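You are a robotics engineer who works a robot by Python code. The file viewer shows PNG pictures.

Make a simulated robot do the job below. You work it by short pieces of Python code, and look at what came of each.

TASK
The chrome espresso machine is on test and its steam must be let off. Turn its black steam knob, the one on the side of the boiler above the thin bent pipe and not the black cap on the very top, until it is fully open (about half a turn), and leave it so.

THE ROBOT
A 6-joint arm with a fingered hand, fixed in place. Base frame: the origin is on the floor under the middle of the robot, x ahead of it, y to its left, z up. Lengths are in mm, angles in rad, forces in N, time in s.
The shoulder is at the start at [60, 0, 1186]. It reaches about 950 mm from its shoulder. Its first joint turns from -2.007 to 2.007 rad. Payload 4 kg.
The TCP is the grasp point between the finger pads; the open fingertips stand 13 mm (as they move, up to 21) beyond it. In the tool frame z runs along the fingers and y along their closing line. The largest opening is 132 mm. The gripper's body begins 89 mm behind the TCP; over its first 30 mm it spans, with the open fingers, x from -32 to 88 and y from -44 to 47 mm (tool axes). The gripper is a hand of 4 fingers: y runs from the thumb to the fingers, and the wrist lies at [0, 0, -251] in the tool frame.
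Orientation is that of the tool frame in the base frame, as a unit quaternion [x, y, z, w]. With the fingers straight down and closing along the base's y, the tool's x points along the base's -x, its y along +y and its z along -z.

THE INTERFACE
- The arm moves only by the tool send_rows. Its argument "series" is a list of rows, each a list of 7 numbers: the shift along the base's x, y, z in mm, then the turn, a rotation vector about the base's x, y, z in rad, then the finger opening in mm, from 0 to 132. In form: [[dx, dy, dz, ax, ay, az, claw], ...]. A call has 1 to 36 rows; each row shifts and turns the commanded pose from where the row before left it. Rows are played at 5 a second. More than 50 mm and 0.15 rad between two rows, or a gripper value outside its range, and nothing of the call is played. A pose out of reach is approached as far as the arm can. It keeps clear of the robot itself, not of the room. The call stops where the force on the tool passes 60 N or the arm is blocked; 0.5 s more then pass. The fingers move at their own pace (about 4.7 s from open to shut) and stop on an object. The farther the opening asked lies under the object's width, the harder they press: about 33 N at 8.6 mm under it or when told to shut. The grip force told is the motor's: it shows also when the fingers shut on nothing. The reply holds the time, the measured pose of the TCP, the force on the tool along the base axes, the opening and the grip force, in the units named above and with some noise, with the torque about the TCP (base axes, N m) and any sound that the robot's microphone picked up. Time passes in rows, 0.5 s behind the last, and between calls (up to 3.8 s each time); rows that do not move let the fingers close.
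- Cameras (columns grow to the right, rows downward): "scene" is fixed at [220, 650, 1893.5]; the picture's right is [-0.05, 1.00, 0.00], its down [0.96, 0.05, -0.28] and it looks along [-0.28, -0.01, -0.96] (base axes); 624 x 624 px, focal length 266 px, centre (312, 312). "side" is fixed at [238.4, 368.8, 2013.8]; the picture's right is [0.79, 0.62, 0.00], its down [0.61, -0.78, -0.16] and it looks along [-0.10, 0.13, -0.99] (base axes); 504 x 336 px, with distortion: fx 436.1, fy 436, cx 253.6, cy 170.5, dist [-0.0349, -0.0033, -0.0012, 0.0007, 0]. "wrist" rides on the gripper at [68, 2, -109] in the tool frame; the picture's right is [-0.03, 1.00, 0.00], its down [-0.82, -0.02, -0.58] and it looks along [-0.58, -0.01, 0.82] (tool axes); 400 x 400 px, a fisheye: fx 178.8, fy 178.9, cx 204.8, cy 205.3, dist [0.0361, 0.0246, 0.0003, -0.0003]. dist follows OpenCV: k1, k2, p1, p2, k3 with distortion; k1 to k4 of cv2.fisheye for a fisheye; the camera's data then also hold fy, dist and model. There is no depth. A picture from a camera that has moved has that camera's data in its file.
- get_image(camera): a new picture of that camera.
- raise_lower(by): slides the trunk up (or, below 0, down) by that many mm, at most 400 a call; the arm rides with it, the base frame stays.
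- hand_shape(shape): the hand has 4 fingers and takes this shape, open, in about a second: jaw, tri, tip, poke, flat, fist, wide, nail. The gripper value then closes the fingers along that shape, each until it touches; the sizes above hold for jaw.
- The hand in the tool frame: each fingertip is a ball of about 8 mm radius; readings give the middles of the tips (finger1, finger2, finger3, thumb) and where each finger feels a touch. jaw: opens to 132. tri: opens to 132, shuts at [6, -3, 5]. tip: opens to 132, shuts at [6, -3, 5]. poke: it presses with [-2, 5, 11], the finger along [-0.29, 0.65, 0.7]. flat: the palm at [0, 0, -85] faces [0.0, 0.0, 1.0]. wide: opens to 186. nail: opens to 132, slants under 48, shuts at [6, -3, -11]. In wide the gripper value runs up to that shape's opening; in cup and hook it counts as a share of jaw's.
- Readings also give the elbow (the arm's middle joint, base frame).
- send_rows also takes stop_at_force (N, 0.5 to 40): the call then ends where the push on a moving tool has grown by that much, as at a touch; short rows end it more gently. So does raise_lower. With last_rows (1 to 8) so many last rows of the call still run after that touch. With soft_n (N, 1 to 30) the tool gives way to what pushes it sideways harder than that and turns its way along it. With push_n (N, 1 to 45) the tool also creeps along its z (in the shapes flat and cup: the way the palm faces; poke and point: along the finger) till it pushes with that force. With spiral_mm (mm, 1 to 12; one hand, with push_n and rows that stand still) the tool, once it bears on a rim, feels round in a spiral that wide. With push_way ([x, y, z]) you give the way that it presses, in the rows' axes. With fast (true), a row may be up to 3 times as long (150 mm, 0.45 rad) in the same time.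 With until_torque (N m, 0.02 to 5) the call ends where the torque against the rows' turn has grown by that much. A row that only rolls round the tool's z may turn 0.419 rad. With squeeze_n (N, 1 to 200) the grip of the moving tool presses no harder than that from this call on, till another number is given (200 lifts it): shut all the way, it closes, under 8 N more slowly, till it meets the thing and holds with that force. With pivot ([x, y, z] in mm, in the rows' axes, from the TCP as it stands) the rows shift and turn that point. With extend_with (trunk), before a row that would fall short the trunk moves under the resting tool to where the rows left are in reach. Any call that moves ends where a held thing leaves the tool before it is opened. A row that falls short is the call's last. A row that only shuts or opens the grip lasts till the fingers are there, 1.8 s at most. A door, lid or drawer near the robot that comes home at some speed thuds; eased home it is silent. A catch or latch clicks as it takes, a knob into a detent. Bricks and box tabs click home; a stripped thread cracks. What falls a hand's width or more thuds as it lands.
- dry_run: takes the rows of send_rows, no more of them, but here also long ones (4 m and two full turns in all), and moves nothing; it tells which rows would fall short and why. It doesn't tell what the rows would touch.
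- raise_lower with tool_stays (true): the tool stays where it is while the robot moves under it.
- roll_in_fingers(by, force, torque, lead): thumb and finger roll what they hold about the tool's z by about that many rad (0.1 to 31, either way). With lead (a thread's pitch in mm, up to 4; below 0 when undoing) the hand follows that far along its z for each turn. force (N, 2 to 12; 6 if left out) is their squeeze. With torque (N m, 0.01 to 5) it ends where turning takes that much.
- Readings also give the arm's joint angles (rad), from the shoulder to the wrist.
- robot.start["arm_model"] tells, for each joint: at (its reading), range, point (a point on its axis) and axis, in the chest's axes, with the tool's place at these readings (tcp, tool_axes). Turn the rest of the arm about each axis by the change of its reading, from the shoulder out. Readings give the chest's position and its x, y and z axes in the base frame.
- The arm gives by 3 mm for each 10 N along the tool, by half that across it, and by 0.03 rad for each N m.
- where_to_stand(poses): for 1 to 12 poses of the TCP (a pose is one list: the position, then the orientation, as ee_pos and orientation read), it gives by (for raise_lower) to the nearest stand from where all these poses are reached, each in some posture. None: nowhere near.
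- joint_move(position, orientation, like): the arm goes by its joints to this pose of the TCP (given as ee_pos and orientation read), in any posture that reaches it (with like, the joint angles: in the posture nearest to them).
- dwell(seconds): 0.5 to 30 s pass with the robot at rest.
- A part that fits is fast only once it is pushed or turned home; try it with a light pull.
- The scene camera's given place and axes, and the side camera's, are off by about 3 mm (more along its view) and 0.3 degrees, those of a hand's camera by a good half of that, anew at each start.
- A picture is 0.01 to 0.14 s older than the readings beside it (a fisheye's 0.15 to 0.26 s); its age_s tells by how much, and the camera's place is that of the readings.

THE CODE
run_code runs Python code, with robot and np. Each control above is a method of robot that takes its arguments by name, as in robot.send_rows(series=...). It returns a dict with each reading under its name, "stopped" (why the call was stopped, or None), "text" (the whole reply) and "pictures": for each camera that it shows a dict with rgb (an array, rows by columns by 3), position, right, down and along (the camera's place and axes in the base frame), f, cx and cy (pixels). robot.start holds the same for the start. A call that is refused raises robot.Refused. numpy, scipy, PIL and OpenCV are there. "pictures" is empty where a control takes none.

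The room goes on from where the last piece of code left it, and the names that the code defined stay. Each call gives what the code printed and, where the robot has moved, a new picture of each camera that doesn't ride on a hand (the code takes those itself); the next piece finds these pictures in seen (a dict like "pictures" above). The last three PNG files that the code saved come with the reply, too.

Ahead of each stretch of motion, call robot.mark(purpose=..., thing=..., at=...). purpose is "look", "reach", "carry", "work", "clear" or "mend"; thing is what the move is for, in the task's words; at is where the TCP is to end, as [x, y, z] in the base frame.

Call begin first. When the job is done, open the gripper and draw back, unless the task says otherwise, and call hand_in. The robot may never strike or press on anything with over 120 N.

Request:
begin()

```text
The code runs in /workdir/runs/start0.
time: 0.0
ee_pos: [-51.0, 379.6, 1330.4]
orientation: [0.0, 1.0, 0.0, 0.0]
contact_force: [0.8, 0.0, -0.7]
torque: [0.01, 0.0, 0.02]
grip_width: 132.1
finger_force: 0.1
shape: jaw
fingertips: [[18.0, 74.7, 5.5], [-18.3, 73.7, 4.5], [-18.2, -74.0, 5.5], [17.9, -74.3, 5.5]]
joint angles: [-1.859, 0.143, 0.0, 1.499, 0.0, 1.499, 0.288]
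elbow: [33.2, 91.0, 1567.6]
trunk travel left (down, up): [-893.0, 97.0]
chest position: [-0.7, 0.4, 1186.3]
chest axes: [[1.0, 0.0, 0.0], [0.0, 1.0, 0.0], [0.0, 0.0, 1.0]]
at 0 s; pictures: scene, side
```

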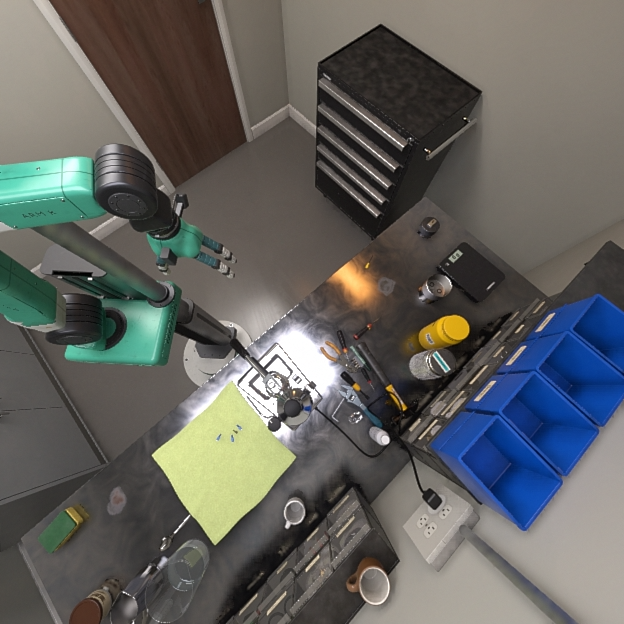

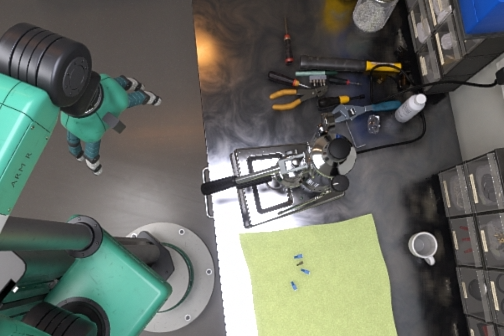

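```python
from PIL import Image
import cv2
print(robot.start.keys())
P=robot.start['pictures']
for k,v in P.items():
    print(k,{a:b for a,b in v.items() if a!='rgb'})
print(robot.start['arm_model'])
def crop(p,box,s,name):
    im=Image.fromarray(p['rgb']).crop(box)
    im=im.resize((int(im.width*s),int(im.height*s)),Image.BICUBIC); im.save(name)
crop(P['scene'],(220,320,350,450),8,'a.png')
crop(P['side'],(190,90,390,240),5,'b.png')
w=robot.get_image(camera='wrist')
print(w['text'])
crop(w['pictures']['wrist'],(0,0,400,400),2,'c.png')
```

```text
dict_keys(['stopped', 'text', 'time', 'ee_pos', 'orientation', 'contact_force', 'torque', 'grip_width', 'finger_force', 'shape', 'fingertips', 'joint angles', 'elbow', 'trunk travel left (down, up)', 'chest position', 'chest axes', 'pictures', 'arm_model'])
scene {'position': array([ 220. ,  650. , 1893.5]), 'right': array([-0.0525,  0.9986,  0.    ]), 'down': array([ 0.9574,  0.0503, -0.2845]), 'along': array([-0.2841, -0.0149, -0.9587]), 'f': 265.8, 'cx': 312.0, 'cy': 312.0, 'age_s': 0.119}
wrist {'position': array([-119. ,  381.9, 1440.6]), 'right': array([ 2.550e-02,  9.997e-01, -9.000e-04]), 'down': array([ 0.8153, -0.0202,  0.5786]), 'along': array([ 0.5784, -0.0155, -0.8156]), 'f': 178.8, 'cx': 204.8, 'cy': 205.3, 'fy': 178.9, 'dist': array([ 0.0361,  0.0246,  0.0003, -0.0003]), 'model': 'fisheye', 'age_s': 0.186}
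side {'position': array([ 238.4,  368.8, 2013.8]), 'right': array([0.7864, 0.6178, 0.    ]), 'down': array([ 0.6093, -0.7756, -0.1649]), 'along': array([-0.1019,  0.1297, -0.9863]), 'f': 436.1, 'cx': 253.6, 'cy': 170.5, 'fy': 436.0, 'dist': array([-0.0349, -0.0033, -0.0012,  0.0007,  0.    ]), 'model': 'radial', 'age_s': 0.104}
{'at': [-1.8593, 0.14382, 0.0, 1.49871, 0.0, 1.49906, 0.2885], 'range': [[-1.95477, 1.95477], [-0.31416, 2.70526], [0.0, 0.0], [0.03491, 2.56563], [-2.86234, 2.86234], [-2.00713, 2.00713], [-3.00197, 3.00197]], 'point': [[60.0, 0.0, -100.0], [60.0, 0.0, 0.0], [55.2, 16.1, 115.7], [33.6, 88.9, 380.5], [5.6, 183.3, 410.8], [-52.3, 378.5, 396.2], [-52.3, 378.5, 326.2]], 'axis': [[0.0, 0.0, -1.0], [-0.9587, -0.2845, 0.0], [0.0, 0.0, 0.0], [-0.9587, -0.2845, 0.0], [-0.2837, 0.9562, -0.0716], [-0.9587, -0.2845, -0.0001], [0.0, 0.0, -1.0]], 'slides': [False, False, False, False, False, False, False], 'tcp': [-52.3, 378.5, 144.8], 'tool_axes': [[-1.0, 0.0, 0.0], [0.0, 1.0, 0.0], [0.0, 0.0, -1.0]]}
taken
at 0 s; pictures: a.png, b.png, c.png
```

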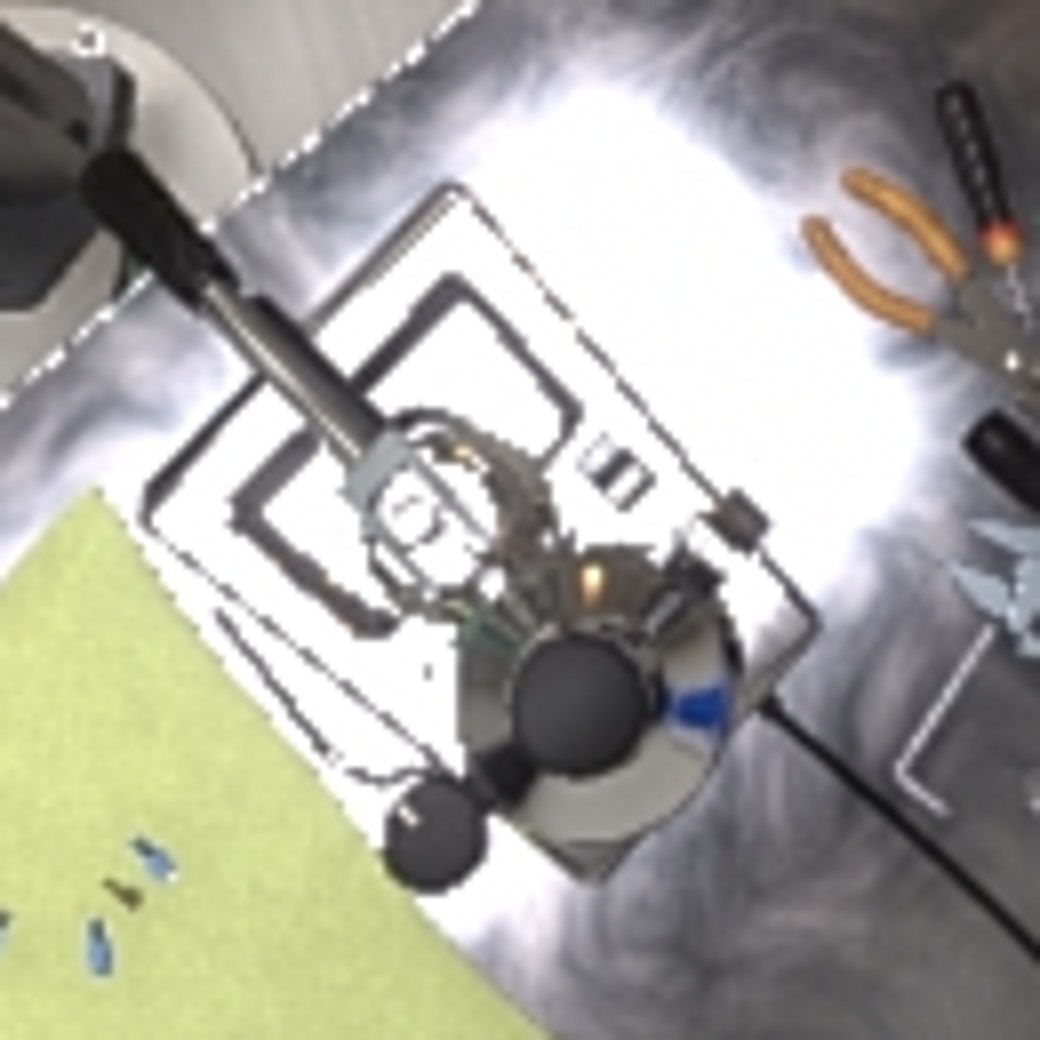

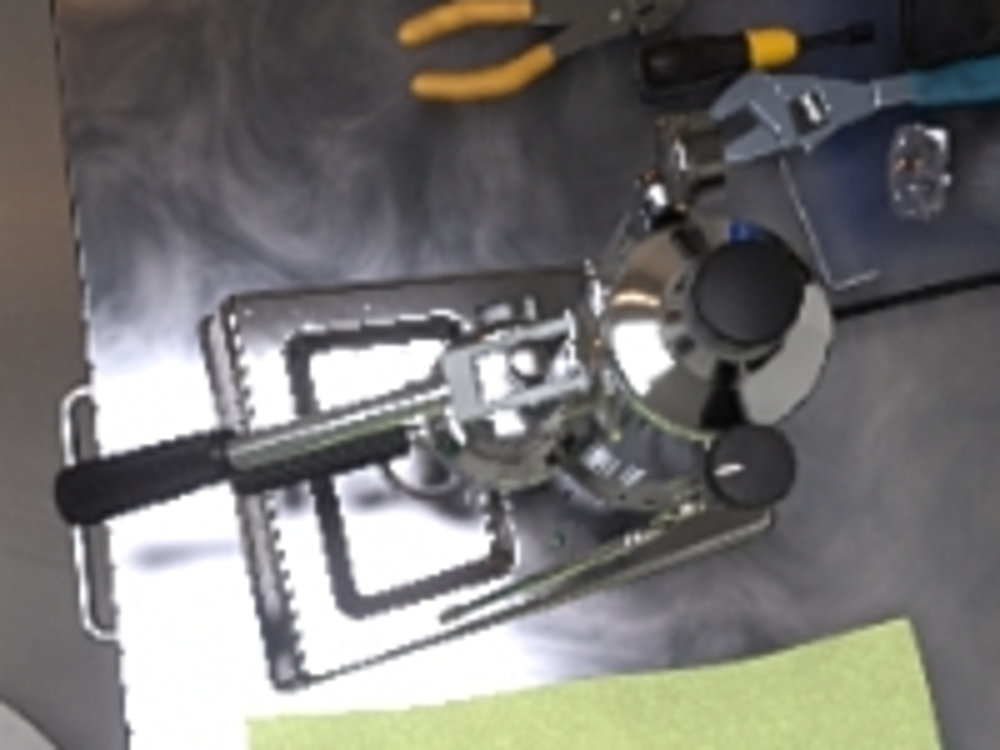

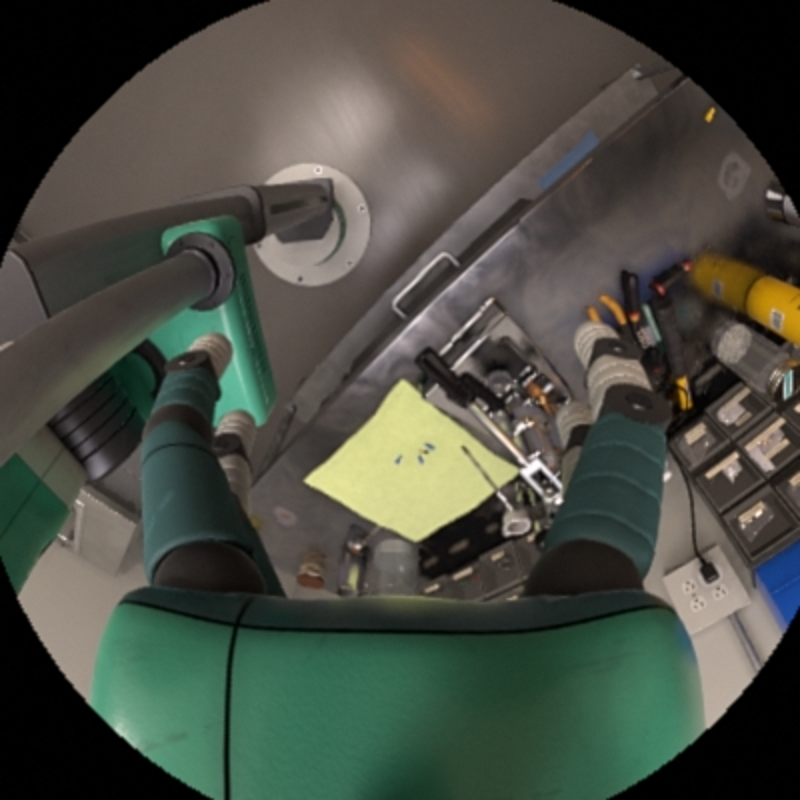

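```python
def avg(cam,n=6):
    ims=[robot.get_image(camera=cam)['pictures'][cam] for _ in range(n)]
    p=dict(ims[-1]); p['rgb']=np.mean([i['rgb'].astype(float) for i in ims],0).round().astype(np.uint8)
    for k in ('position','right','down','along'):
        p[k]=np.mean([i[k] for i in ims],0)
    return p
S0=avg('scene');D0=avg('side');W0=avg('wrist')
def gcrop(p,box,s,name,g=0.7):
    a=(255*(p['rgb']/255.)**g).astype(np.uint8)
    im=Image.fromarray(a).crop(box)
    im=im.resize((int(im.width*s),int(im.height*s)),Image.BICUBIC); im.save(name)
gcrop(S0,(260,390,320,440),16,'a.png')
gcrop(D0,(300,120,380,210),11,'b.png')
gcrop(W0,(195,140,305,290),7,'c.png')
```

```text
at 0 s; pictures: a.png, b.png, c.png
```

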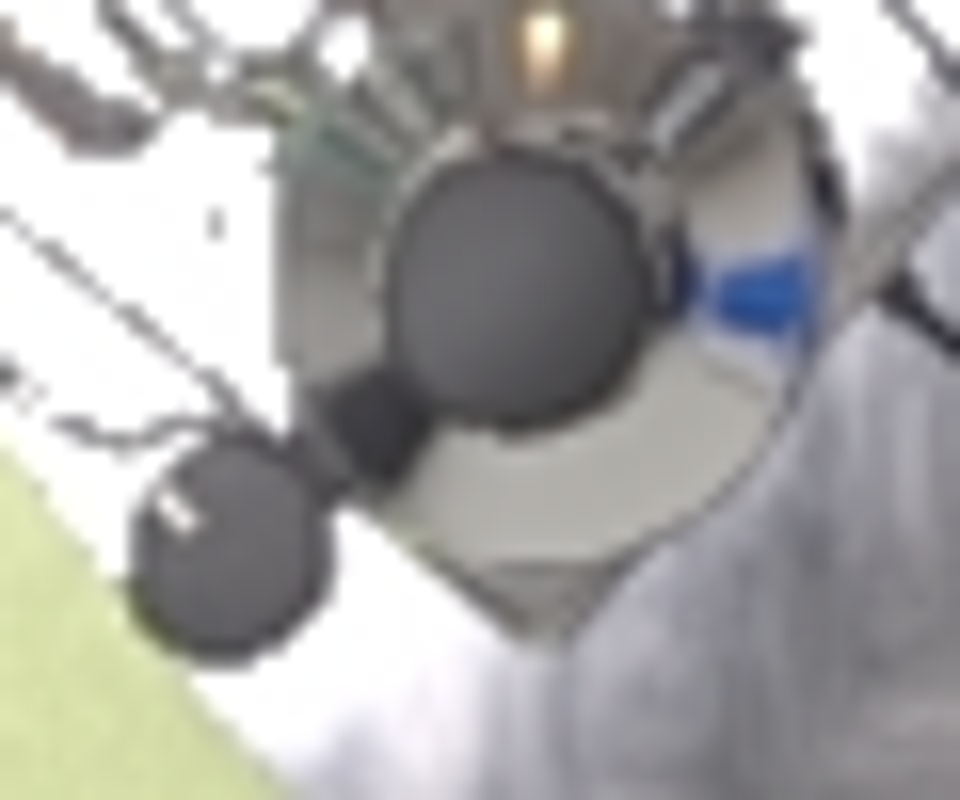

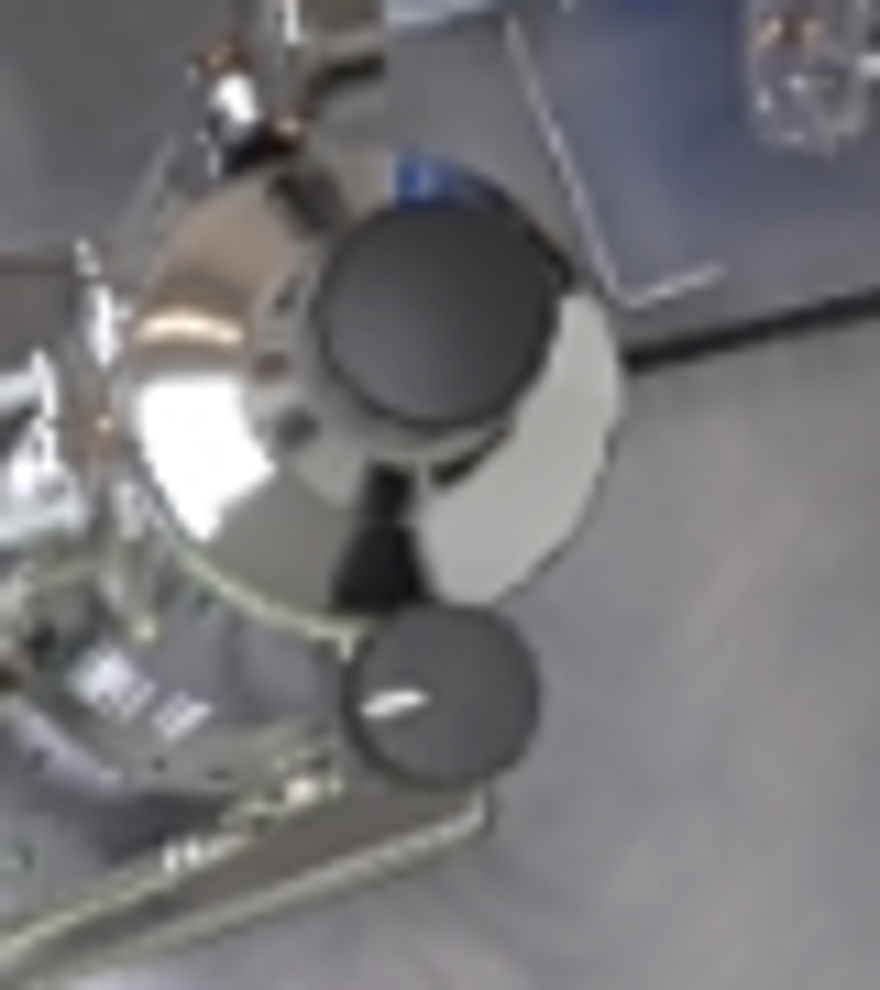

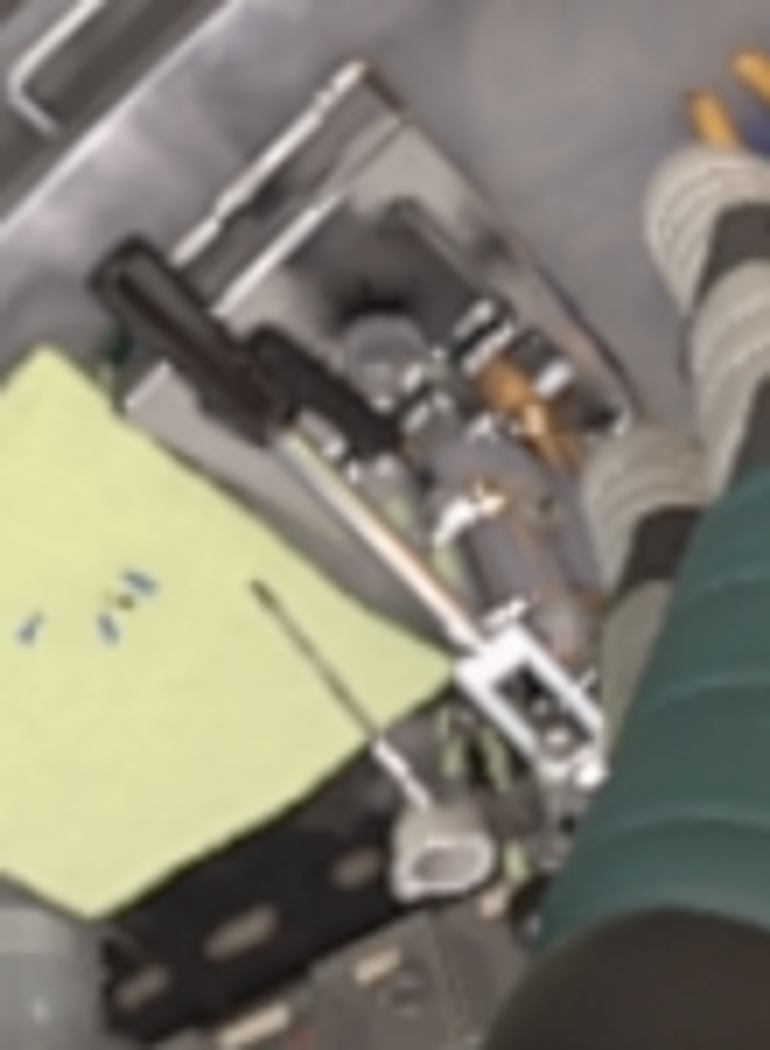

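```python
def ray(p,u,v):
    K=np.array([[p['f'],0,p['cx']],[0,p.get('fy',p['f']),p['cy']],[0,0,1.]])
    pt=np.array([[[u,v]]],float)
    m=p.get('model')
    if m=='fisheye': x,y=cv2.fisheye.undistortPoints(pt,K,np.array(p['dist'],float))[0,0]
    elif m=='radial': x,y=cv2.undistortPoints(pt,K,np.array(p['dist'],float))[0,0]
    else: x,y=(u-p['cx'])/p['f'],(v-p['cy'])/p['f']
    d=x*np.array(p['right'])+y*np.array(p['down'])+np.array(p['along'])
    return np.array(p['position'],float),d/np.linalg.norm(d)
def proj(p,X):
    X=np.atleast_2d(X).astype(float)-p['position']
    c=np.stack([X@p['right'],X@p['down'],X@p['along']],1)
    K=np.array([[p['f'],0,p['cx']],[0,p.get('fy',p['f']),p['cy']],[0,0,1.]])
    m=p.get('model')
    if m=='fisheye': return cv2.fisheye.projectPoints(c[None],np.zeros(3),np.zeros(3),K,np.array(p['dist'],float))[0][0]
    d=np.array(p['dist'],float) if m=='radial' else np.zeros(5)
    return cv2.projectPoints(c,np.zeros(3),np.zeros(3),K,d)[0][:,0]
def tri(*rs):
    A=np.zeros((3,3));b=np.zeros(3)
    for o,d in rs:
        M=np.eye(3)-np.outer(d,d);A+=M;b+=M@o
    X=np.linalg.solve(A,b)
    return X,[round(np.linalg.norm(np.cross(X-o,d)),1) for o,d in rs]
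def onz(p,u,v,z):
    o,d=ray(p,u,v); return o+d*(z-o[2])/d[2]
np.set_printoptions(precision=3,suppress=True)
for off in (0,-0.5):
  s=lambda a,b:ray(S0,260+a/16+off,390+b/16+off)
  d=lambda a,b:ray(D0,300+a/11+off,120+b/11+off)
  s2=lambda a,b:ray(S0,220+a/8+off,320+b/8+off)
  d2=lambda a,b:ray(D0,190+a/5+off,90+b/5+off)
  w2=lambda a,b:ray(W0,195+a/7+off,140+b/7+off)
  for n,r in dict(knob=(s(228,562),d(446,695)),mark=(s(176,511),d(393,702)),cap=(s(518,295),d(438,312)),
               leverend=(s2(105,175),d2(65,497),w2(115,260)),piston=(s2(415,520),d2(525,363),w2(555,730)),
               c1=(s2(452,188),d2(228,298),w2(360,65)),c2=(s2(145,515),d2(285,688),w2(128,408)),wand=(s2(218,612),d2(442,618),w2(255,583)),
               cloth=(s2(95,487),d2(248,718),w2(45,345))).items():
    X,e=tri(*r); print(off,n,X,e,(proj(W0,X)[0]-[195,140])*7)
```

```text
0 knob [ 302.26   561.223 1188.124] [np.float64(3.2), np.float64(3.2)] [553.658 951.384]
0 mark [ 295.119  553.306 1193.295] [np.float64(2.9), np.float64(2.9)] [542.451 954.488]
0 cap [ 259.665  605.169 1221.566] [np.float64(2.8), np.float64(2.8)] [716.961 951.133]
0 leverend [  78.473  391.293 1045.867] [np.float64(4.7), np.float64(2.8), np.float64(2.2)] [110.718 264.424]
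0 piston [ 207.189  544.417 1156.161] [np.float64(4.1), np.float64(2.3), np.float64(2.0)] [550.802 733.771]
0 c1 [ 53.76  514.927 904.253] [np.float64(7.5), np.float64(14.1), np.float64(8.1)] [376.244  72.728]
0 c2 [206.831 394.752 942.799] [np.float64(5.1), np.float64(7.6), np.float64(6.7)] [114.064 409.436]
0 wand [ 243.761  453.39  1029.795] [np.float64(4.4), np.float64(3.0), np.float64(1.6)] [253.447 586.249]
0 cloth [197.266 362.189 900.767] [np.float64(4.7), np.float64(4.2), np.float64(2.0)] [ 46.262 348.701]
-0.5 knob [ 300.656  560.426 1192.357] [np.float64(3.2), np.float64(3.2)] [555.424 958.364]
-0.5 mark [ 293.562  552.555 1197.47 ] [np.float64(3.0), np.float64(3.0)] [544.203 961.564]
-0.5 cap [ 258.322  604.168 1225.574] [np.float64(2.9), np.float64(2.9)] [719.307 958.632]
-0.5 leverend [  76.946  390.448 1046.932] [np.float64(5.3), np.float64(3.2), np.float64(2.2)] [108.348 261.93 ]
-0.5 piston [ 205.877  543.492 1155.87 ] [np.float64(4.6), np.float64(3.0), np.float64(1.8)] [549.004 730.845]
-0.5 c1 [ 52.055 513.652 905.673] [np.float64(8.0), np.float64(15.3), np.float64(8.9)] [374.455  70.052]
-0.5 c2 [205.064 393.652 943.041] [np.float64(5.4), np.float64(6.6), np.float64(6.1)] [111.743 406.643]
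-0.5 wand [ 242.18   452.342 1029.71 ] [np.float64(4.9), np.float64(3.9), np.float64(1.8)] [251.297 583.473]
-0.5 cloth [195.374 361.102 901.373] [np.float64(5.4), np.float64(5.3), np.float64(2.6)] [ 43.929 346.091]
at 0 s; pictures: none, as the robot has not moved
```

```python
from scipy.spatial.transform import Rotation as R
def rows(d,rv,g0,g1,n):
    t=np.linspace(0,1,n+1); s=t*t*(3-2*t); ds=np.diff(s)
    return [[*map(float,np.array(d)*k),*map(float,np.array(rv)*k),float(g0+(g1-g0)*tt)] for k,tt in zip(ds,t[1:])]
yaw=np.radians(-46)
Rt=R.from_rotvec([0,0,yaw])*R.from_quat([0,1,0,0])
knob=np.array([301.5,561,1190.])
tgt=knob-Rt.apply([6,-3,0]); tgt[2]=1262
p0=np.array(robot.start['ee_pos'])
ser=rows(tgt-p0,[0,0,yaw],132,62,16)
dr=robot.dry_run(series=ser); print(tgt,dr['text'])
```

```text
[ 307.826  558.768 1262.   ] every row is in reach
fingertips at the last pose, as now bent (base frame): [[347.0, 622.0, 1257.0], [372.0, 596.0, 1257.0], [266.0, 493.0, 1257.0], [241.0, 519.0, 1257.0]]
at 0 s; pictures: scene, side
```

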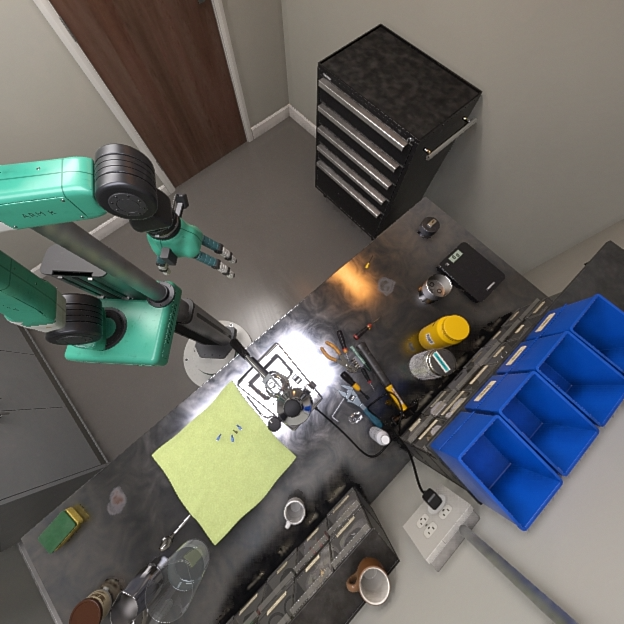

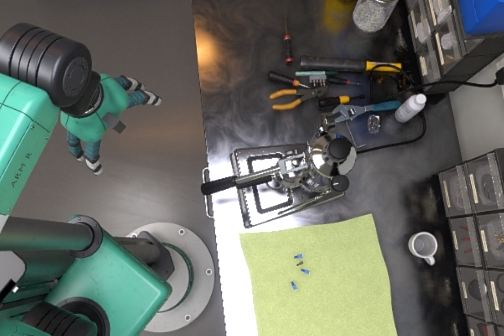

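```python
robot.mark(purpose='reach',thing='black steam knob',at=[float(x) for x in tgt])
r=robot.hand_shape(shape='tip'); print(r['text'])
r=robot.send_rows(series=ser); print(r['text'])
W1=avg('wrist')
gcrop(W1,(0,0,400,400),2.5,'c.png')
print(proj(W1,[knob,[259,605,1222]])*2.5)
```

```text
time: 0.9
ee_pos: [-51.0, 379.6, 1330.4]
orientation: [0.0, 1.0, 0.0, 0.0]
contact_force: [0.0, -0.5, -0.2]
torque: [-0.02, 0.0, 0.0]
grip_width: 132.1
finger_force: 0.0
shape: tip
fingertips: [[18.0, 74.7, 5.5], [-18.3, 73.7, 4.5], [-18.2, -74.0, 5.5], [17.9, -74.3, 5.5]]
joint angles: [-1.859, 0.143, 0.0, 1.499, 0.0, 1.499, 0.288]
elbow: [33.2, 91.0, 1567.6]
trunk travel left (down, up): [-893.0, 97.0]
chest position: [-0.7, 0.4, 1186.3]
chest axes: [[1.0, 0.0, 0.0], [0.0, 1.0, 0.0], [0.0, 0.0, 1.0]]
time: 4.6
ee_pos: [305.4, 558.7, 1263.6]
orientation: [0.392, 0.92, -0.001, 0.0]
contact_force: [0.5, 0.4, -0.5]
torque: [0.03, 0.03, 0.0]
grip_width: 62.2
finger_force: 0.0
shape: tip
fingertips: [[17.8, 39.0, 4.4], [-17.5, 39.2, 5.2], [-17.7, -39.1, 5.0], [17.5, -38.7, 5.8]]
joint angles: [-1.155, 0.923, 0.0, 0.356, 0.002, 1.864, 0.389]
elbow: [196.5, 304.0, 1388.5]
joints allow a turn about the tool's z of: [2.618, -3.316]
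trunk travel left (down, up): [-893.0, 97.0]
chest position: [-0.8, 0.3, 1186.3]
chest axes: [[1.0, 0.0, 0.0001], [0.0, 1.0, 0.0001], [-0.0001, -0.0001, 1.0]]
[[506.779 390.139]
 [499.019 242.776]]
at 5 s; pictures: scene, side, c.png
```

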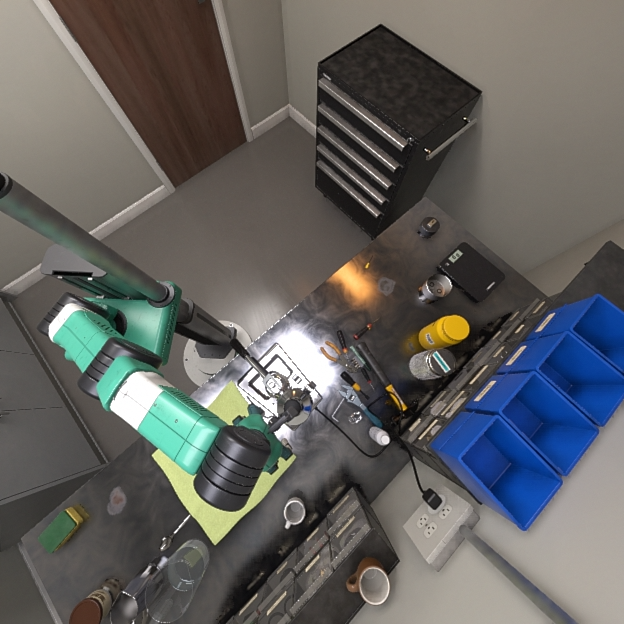

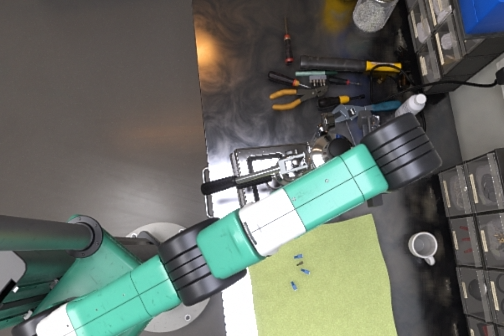

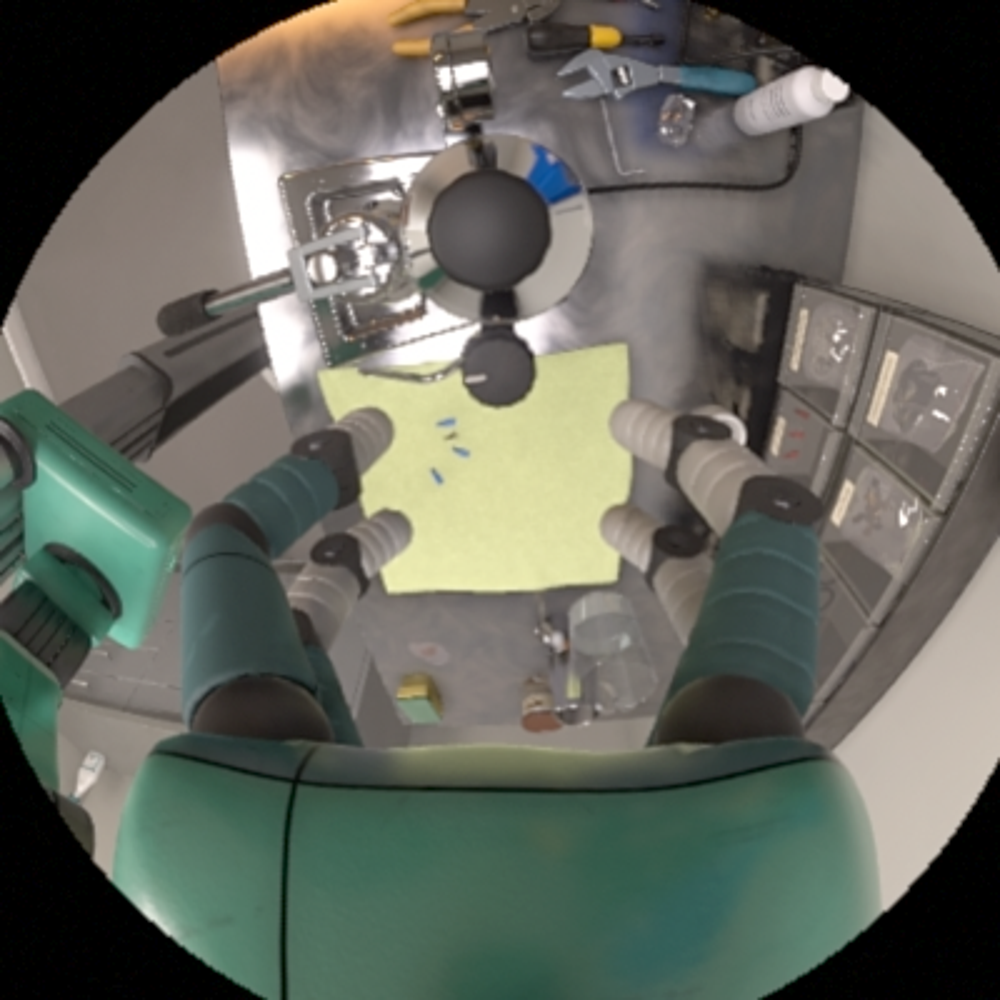

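```python
gcrop(W1,(145,45,255,175),8,'a.png')
gcrop(W1,(175,120,225,170),18,'b.png',0.5)
```

```text
at 5 s; pictures: a.png, b.png
```

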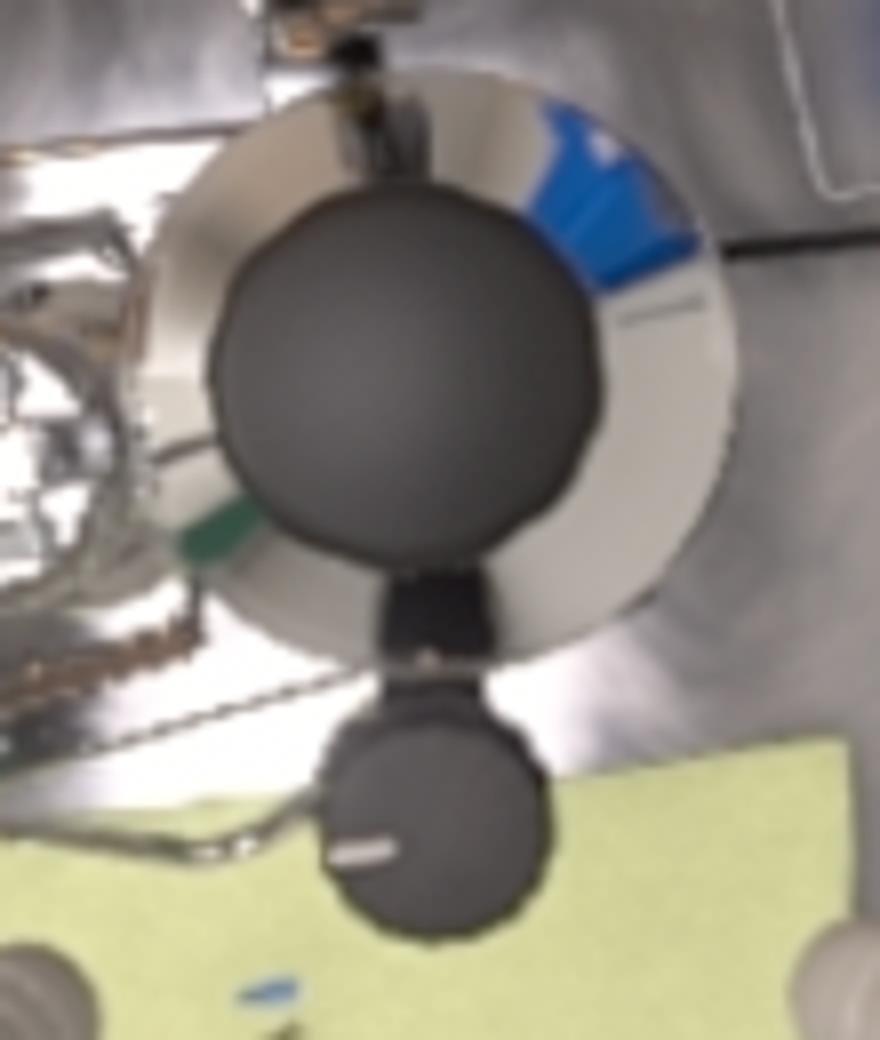

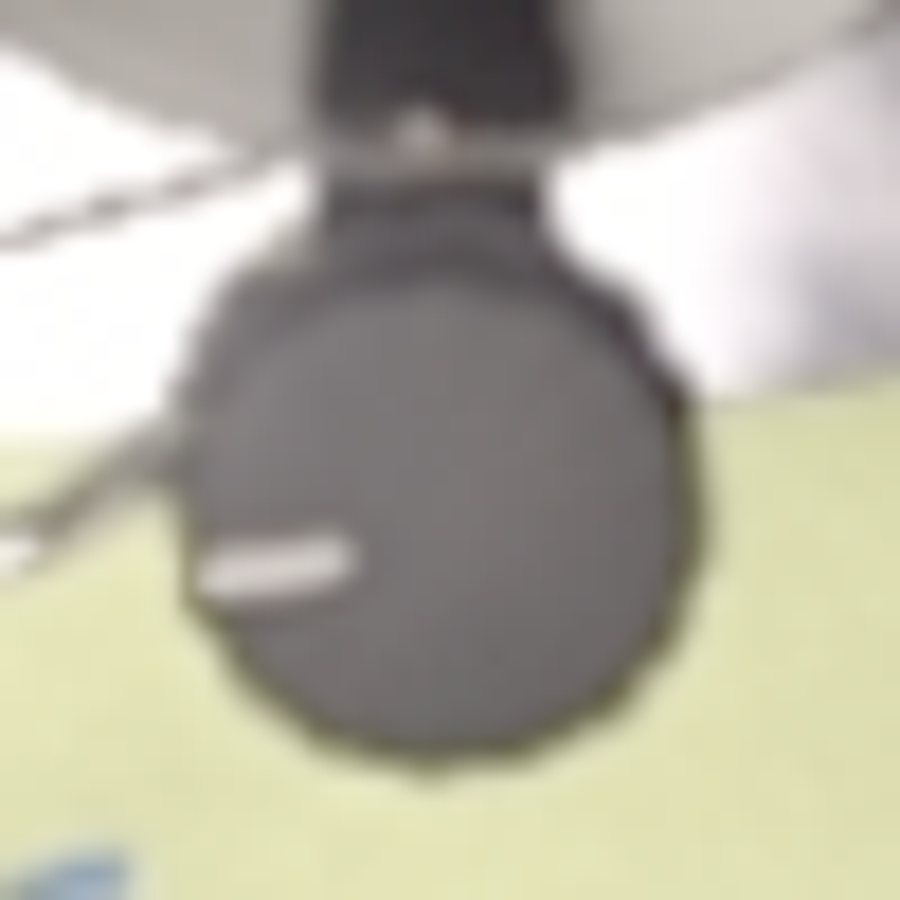

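```python
from scipy.optimize import least_squares
def circ(p,pts,z):
    Q=np.array([onz(p,u,v,z)[:2] for u,v in pts])
    A=np.c_[2*Q,np.ones(len(Q))]; s=np.linalg.lstsq(A,(Q**2).sum(1),rcond=None)[0]
    return np.r_[s[:2],np.sqrt(s[2]+s[:2]@s[:2])].round(1)
for off in (0,-0.5):
  fs=lambda L:[(260+a/16+off,390+b/16+off) for a,b in L]
  fd=lambda L:[(300+a/11+off,120+b/11+off) for a,b in L]
  fa=lambda L:[(145+a/8+off,45+b/8+off) for a,b in L]
  fb=lambda L:[(175+a/18+off,120+b/18+off) for a,b in L]
  print('off',off)
  print('knob',tri(ray(S0,*fs([(228,562)])[0]),ray(D0,*fd([(446,695)])[0]),ray(W1,*fb([(443,530)])[0])))
  print('mark',tri(ray(S0,*fs([(176,511)])[0]),ray(D0,*fd([(393,702)])[0]),ray(W1,*fb([(275,567)])[0])))
  print('cap',tri(ray(S0,*fs([(518,295)])[0]),ray(D0,*fd([(438,312)])[0]),ray(W1,*fa([(407,378)])[0])))
  for z in (1170,1180,1190,1200):
    print('knob',z,circ(S0,fs([(126,565),(228,668),(333,565),(155,637),(302,637),(160,488)]),z),circ(D0,fd([(446,600),(542,695),(446,790),(350,695)]),z),circ(W1,fb([(178,520),(440,778),(712,520),(440,285),(255,705),(630,712)]),z))
  for z in (1200,1210,1220,1230):
    print('cap',z,circ(S0,fs([(385,295),(655,295),(518,435),(518,155)]),z),circ(D0,fd([(438,195),(560,312),(438,430),(315,312)]),z),circ(W1,fa([(208,378),(605,378),(407,182),(420,574)]),z))
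  for z in (1140,1150,1160,1170,1180):
    print('boiler',z,circ(S0,fs([(270,300),(830,290),(540,570),(740,470),(380,515)]),z),circ(D0,fd([(625,370),(380,140),(130,390),(330,625),(560,550)]),z),circ(W1,fa([(738,370),(430,65),(128,380),(430,675),(650,590),(220,595)]),z))
# fingertip projection check
Rr=R.from_quat(r['orientation']); T=np.array(r['ee_pos'])+Rr.apply(np.array(r['fingertips']))
print(proj(W1,T)*2.5, W1['position'])
```

```text
off 0
knob (array([ 300.639,  561.639, 1180.858]), [np.float64(5.7), np.float64(1.3), np.float64(4.7)])
mark (array([ 293.592,  553.918, 1185.547]), [np.float64(5.4), np.float64(1.1), np.float64(4.5)])
cap (array([ 257.828,  605.261, 1224.335]), [np.float64(4.5), np.float64(1.6), np.float64(3.5)])
knob 1170 [307.3 559.7  16. ] [300.4 565.   17.1] [298.4 558.8  17. ]
knob 1180 [306.1 561.   15.8] [299.6 562.7  16.9] [296.5 561.4  16.1]
knob 1190 [304.9 562.2  15.6] [298.9 560.3  16.7] [294.6 564.   15.3]
knob 1200 [303.7 563.5  15.4] [298.2 558.   16.5] [292.7 566.5  14.4]
cap 1200 [263.6 604.3  20.5] [257.3 611.2  21.1] [253.5 604.9  22.1]
cap 1210 [263.  605.   20.2] [257.1 608.2  20.8] [253.9 605.2  20.8]
cap 1220 [262.4 605.7  19.9] [256.8 605.2  20.6] [254.3 605.5  19.5]
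cap 1230 [261.8 606.3  19.6] [256.6 602.3  20.3] [254.7 605.9  18.2]
boiler 1140 [262.6 604.5  46.8] [257.7 611.3  46.3] [253.8 605.9  46.5]
boiler 1150 [262.  605.1  46.2] [257.5 608.5  45.7] [254.1 606.1  44.4]
boiler 1160 [261.5 605.8  45.5] [257.2 605.7  45.2] [254.4 606.3  42.4]
boiler 1170 [260.9 606.4  44.9] [257.  603.   44.7] [254.6 606.5  40.4]
boiler 1180 [260.4 607.   44.3] [256.8 600.2  44.2] [254.9 606.7  38.4]
off -0.5
knob (array([ 299.39 ,  561.339, 1182.313]), [np.float64(5.9), np.float64(1.5), np.float64(4.5)])
mark (array([ 292.404,  553.63 , 1186.736]), [np.float64(5.7), np.float64(1.4), np.float64(4.4)])
cap (array([ 256.838,  604.77 , 1226.496]), [np.float64(4.3), np.float64(1.8), np.float64(3.2)])
knob 1170 [306.2 558.4  16. ] [299.  565.2  17.1] [297.6 558.9  17. ]
knob 1180 [305.  559.6  15.8] [298.3 562.8  16.9] [295.7 561.5  16.1]
knob 1190 [303.8 560.9  15.6] [297.6 560.5  16.7] [293.8 564.   15.3]
knob 1200 [302.6 562.2  15.4] [296.9 558.2  16.5] [292.  566.6  14.4]
cap 1200 [262.6 603.   20.5] [256.  611.4  21.1] [252.9 605.   22.1]
cap 1210 [261.9 603.7  20.2] [255.7 608.4  20.8] [253.3 605.3  20.8]
cap 1220 [261.3 604.4  19.9] [255.5 605.4  20.6] [253.8 605.6  19.5]
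cap 1230 [260.7 605.1  19.6] [255.3 602.4  20.3] [254.2 605.9  18.2]
boiler 1140 [261.4 603.1  46.8] [256.2 611.5  46.3] [252.9 606.   46.4]
boiler 1150 [260.9 603.7  46.2] [256.  608.7  45.8] [253.3 606.2  44.4]
boiler 1160 [260.3 604.4  45.6] [255.8 605.9  45.2] [253.6 606.3  42.4]
boiler 1170 [259.8 605.   44.9] [255.6 603.2  44.7] [253.9 606.5  40.4]
boiler 1180 [259.2 605.6  44.3] [255.4 600.4  44.2] [254.2 606.7  38.4]
[[646.639 427.725]
 [631.84  527.46 ]
 [389.755 533.05 ]
 [370.748 433.121]] [ 260.2  610.2 1370.7]
at 5 s; pictures: none, as the robot has not moved
```

```python
def tool_plane(p,rr,u,v,x):
    o,d=ray(p,u,v); Rr=R.from_quat(rr['orientation'])
    o=Rr.inv().apply(o-np.array(rr['ee_pos'])); d=Rr.inv().apply(d)
    return (o+d*(x-o[0])/d[0]).round(1)
for n,(a,b),x in [('dipR',(700,430),26),('pipR',(783,500),27),('dipL',(312,447),26),('pipL',(210,522),27),
                  ('dipR out',(730,432),20),('pipR out',(820,505),20),('dipL out',(291,450),20),('pipL out',(185,540),20),
                  ('tipR in',(610,426),18),('tipL in',(395,430),18),('dip2',(678,540),-10),('dip3',(333,552),-10)]:
    print(n,tool_plane(W1,r,a/2.5,b/2.5,x))
print('gauge',tri(ray(W1,462/2.5,80/2.5),ray(D0,190+690/5,90+150/5)))
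im=cv2.resize(W1['rgb'][145:245,110:300],None,fx=6,fy=6,interpolation=cv2.INTER_CUBIC)
for t in T:
    c=proj(W1,t)[0]; rad=8/np.linalg.norm(t-W1['position'])*W1['f']
    cv2.circle(im,(int((c[0]-110+.5)*6),int((c[1]-145+.5)*6)),int(rad*6),(255,0,0),1)
Image.fromarray(im).save('a.png')
```

```text
dipR [ 26.   46.4 -14.5]
pipR [ 27.   51.4 -46.1]
dipL [ 26.  -44.9 -18.8]
pipL [ 27.  -54.3 -49.4]
dipR out [20.  61.3 -2.2]
pipR out [ 20.   68.4 -37.9]
dipL out [ 20.  -57.6  -7.2]
pipL out [ 20.  -66.9 -46. ]
tipR in [18.  28.6  5. ]
tipL in [ 18.  -31.4   5.9]
dip2 [-10.   48.5 -11.1]
dip3 [-10.  -50.7 -13.7]
gauge (array([ 207.286,  642.384, 1193.261]), [np.float64(2.5), np.float64(2.5)])
at 5 s; pictures: a.png
```

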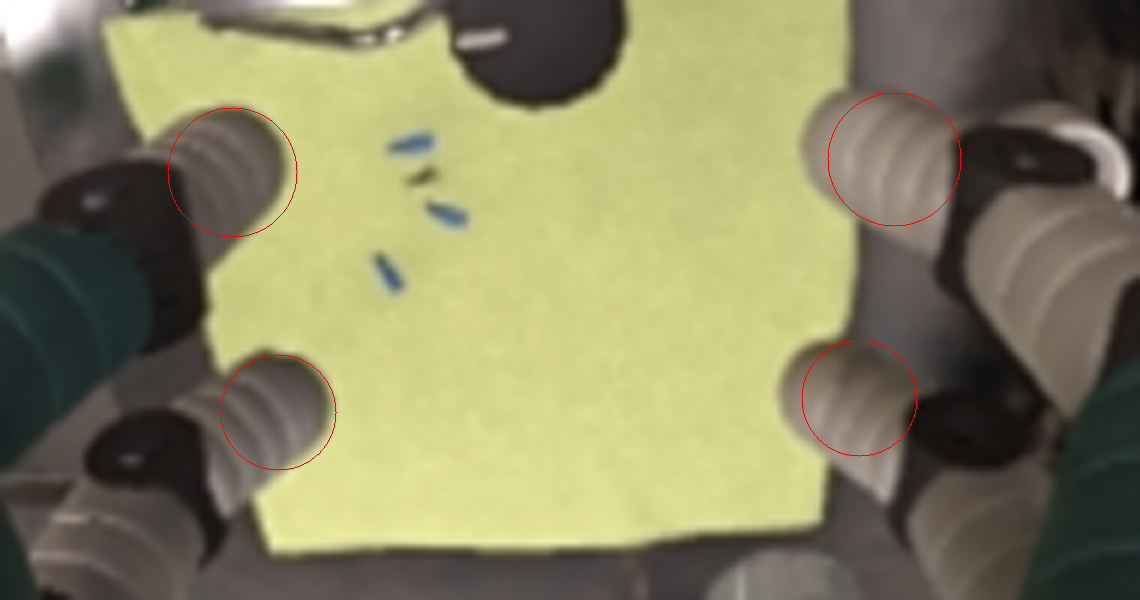

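```python
def ring(c,z,rad,n=60):
    a=np.linspace(0,2*np.pi,n); return np.c_[c[0]+rad*np.cos(a),c[1]+rad*np.sin(a),np.full(n,z)]
def over(p,box,s,name,curves,g=0.7):
    a=(255*(p['rgb']/255.)**g).astype(np.uint8)
    im=cv2.resize(a[box[1]:box[3],box[0]:box[2]],None,fx=s,fy=s,interpolation=cv2.INTER_CUBIC)
    for C,col in curves:
        for q in (proj(p,C)-box[:2]+.5)*s: cv2.circle(im,(int(q[0]),int(q[1])),2,col,-1)
    Image.fromarray(im).save(name)
c=(255.6,606.6)
over(D0,(300,120,380,210),11,'a.png',[(ring(c,1215,20.5),(255,0,0)),(ring(c,1155,45.5),(0,255,0)),(ring(c,1177,26),(0,0,255))])
c=(261,604.2)
over(S0,(265,385,320,440),16,'b.png',[(ring(c,1215,20.3),(255,0,0)),(ring(c,1155,45.5),(0,255,0)),(ring(c,1177,26),(0,0,255))])
```

```text
at 5 s; pictures: a.png, b.png
```

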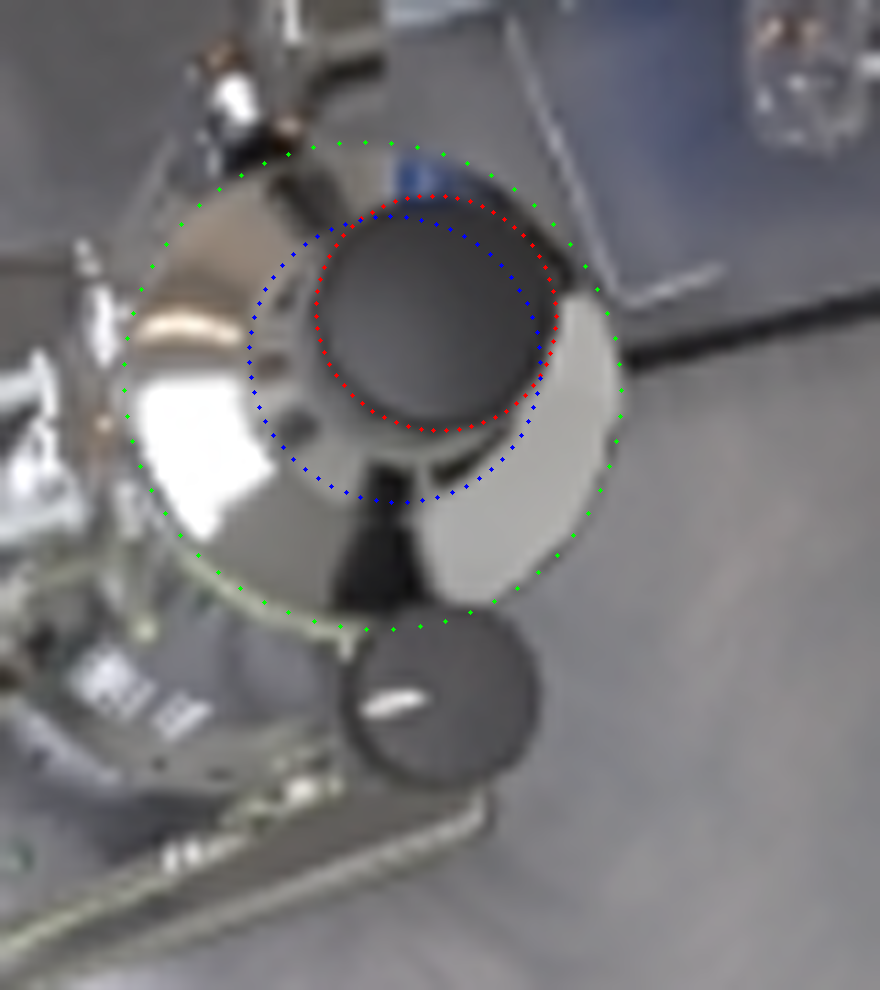

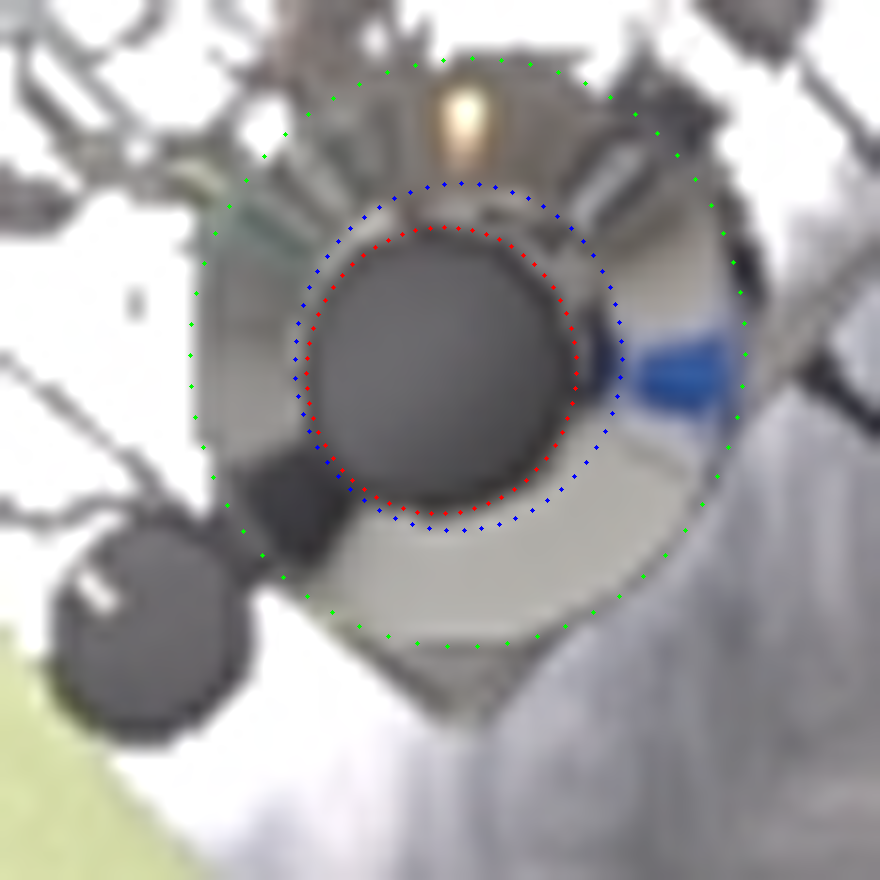

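```python
knob=np.array([297.6,562.6,1180.])
def Rof(deg): return R.from_rotvec([0,0,np.radians(-46+deg)])*R.from_quat([0,1,0,0])
cmd=tgt.copy()
t2=knob-Rof(-47).apply([18,0,0]); t2[2]=1203
ser=rows(t2-cmd,[0,0,np.radians(-47)],62,44,9)
robot.mark(purpose='reach',thing='black steam knob',at=[float(x) for x in t2])
r2=robot.send_rows(series=ser); print(t2,r2['text'])
cmd=t2.copy()
W2=avg('wrist')
over(W2,(100,60,310,270),5,'c.png',[(ring(knob,1180,16.2),(255,0,0)),(ring((255.3,606.8),1215,20.3),(0,255,0))])
print(W2['position'])
```

```text
[ 296.658  544.625 1203.   ] time: 6.9
ee_pos: [294.3, 543.2, 1202.9]
orientation: [0.726, 0.688, -0.001, 0.0]
contact_force: [0.2, -0.1, 0.1]
torque: [0.02, 0.0, -0.03]
grip_width: 43.0
finger_force: 0.0
shape: tip
fingertips: [[18.4, 30.1, 4.9], [-17.9, 30.2, 5.2], [-18.2, -30.2, 5.0], [16.8, -29.5, 5.2]]
joint angles: [-1.162, 0.74, 0.0, 0.935, -0.002, 1.468, 1.216]
elbow: [177.5, 266.3, 1447.5]
joints allow a turn about the tool's z of: [1.745, -4.189]
trunk travel left (down, up): [-893.0, 97.0]
chest position: [-0.7, 0.4, 1186.3]
chest axes: [[1.0, 0.0, 0.0], [0.0, 1.0, 0.0], [0.0, 0.0, 1.0]]
[ 301.3  612.2 1311.4]
at 7 s; pictures: scene, side, c.png
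```

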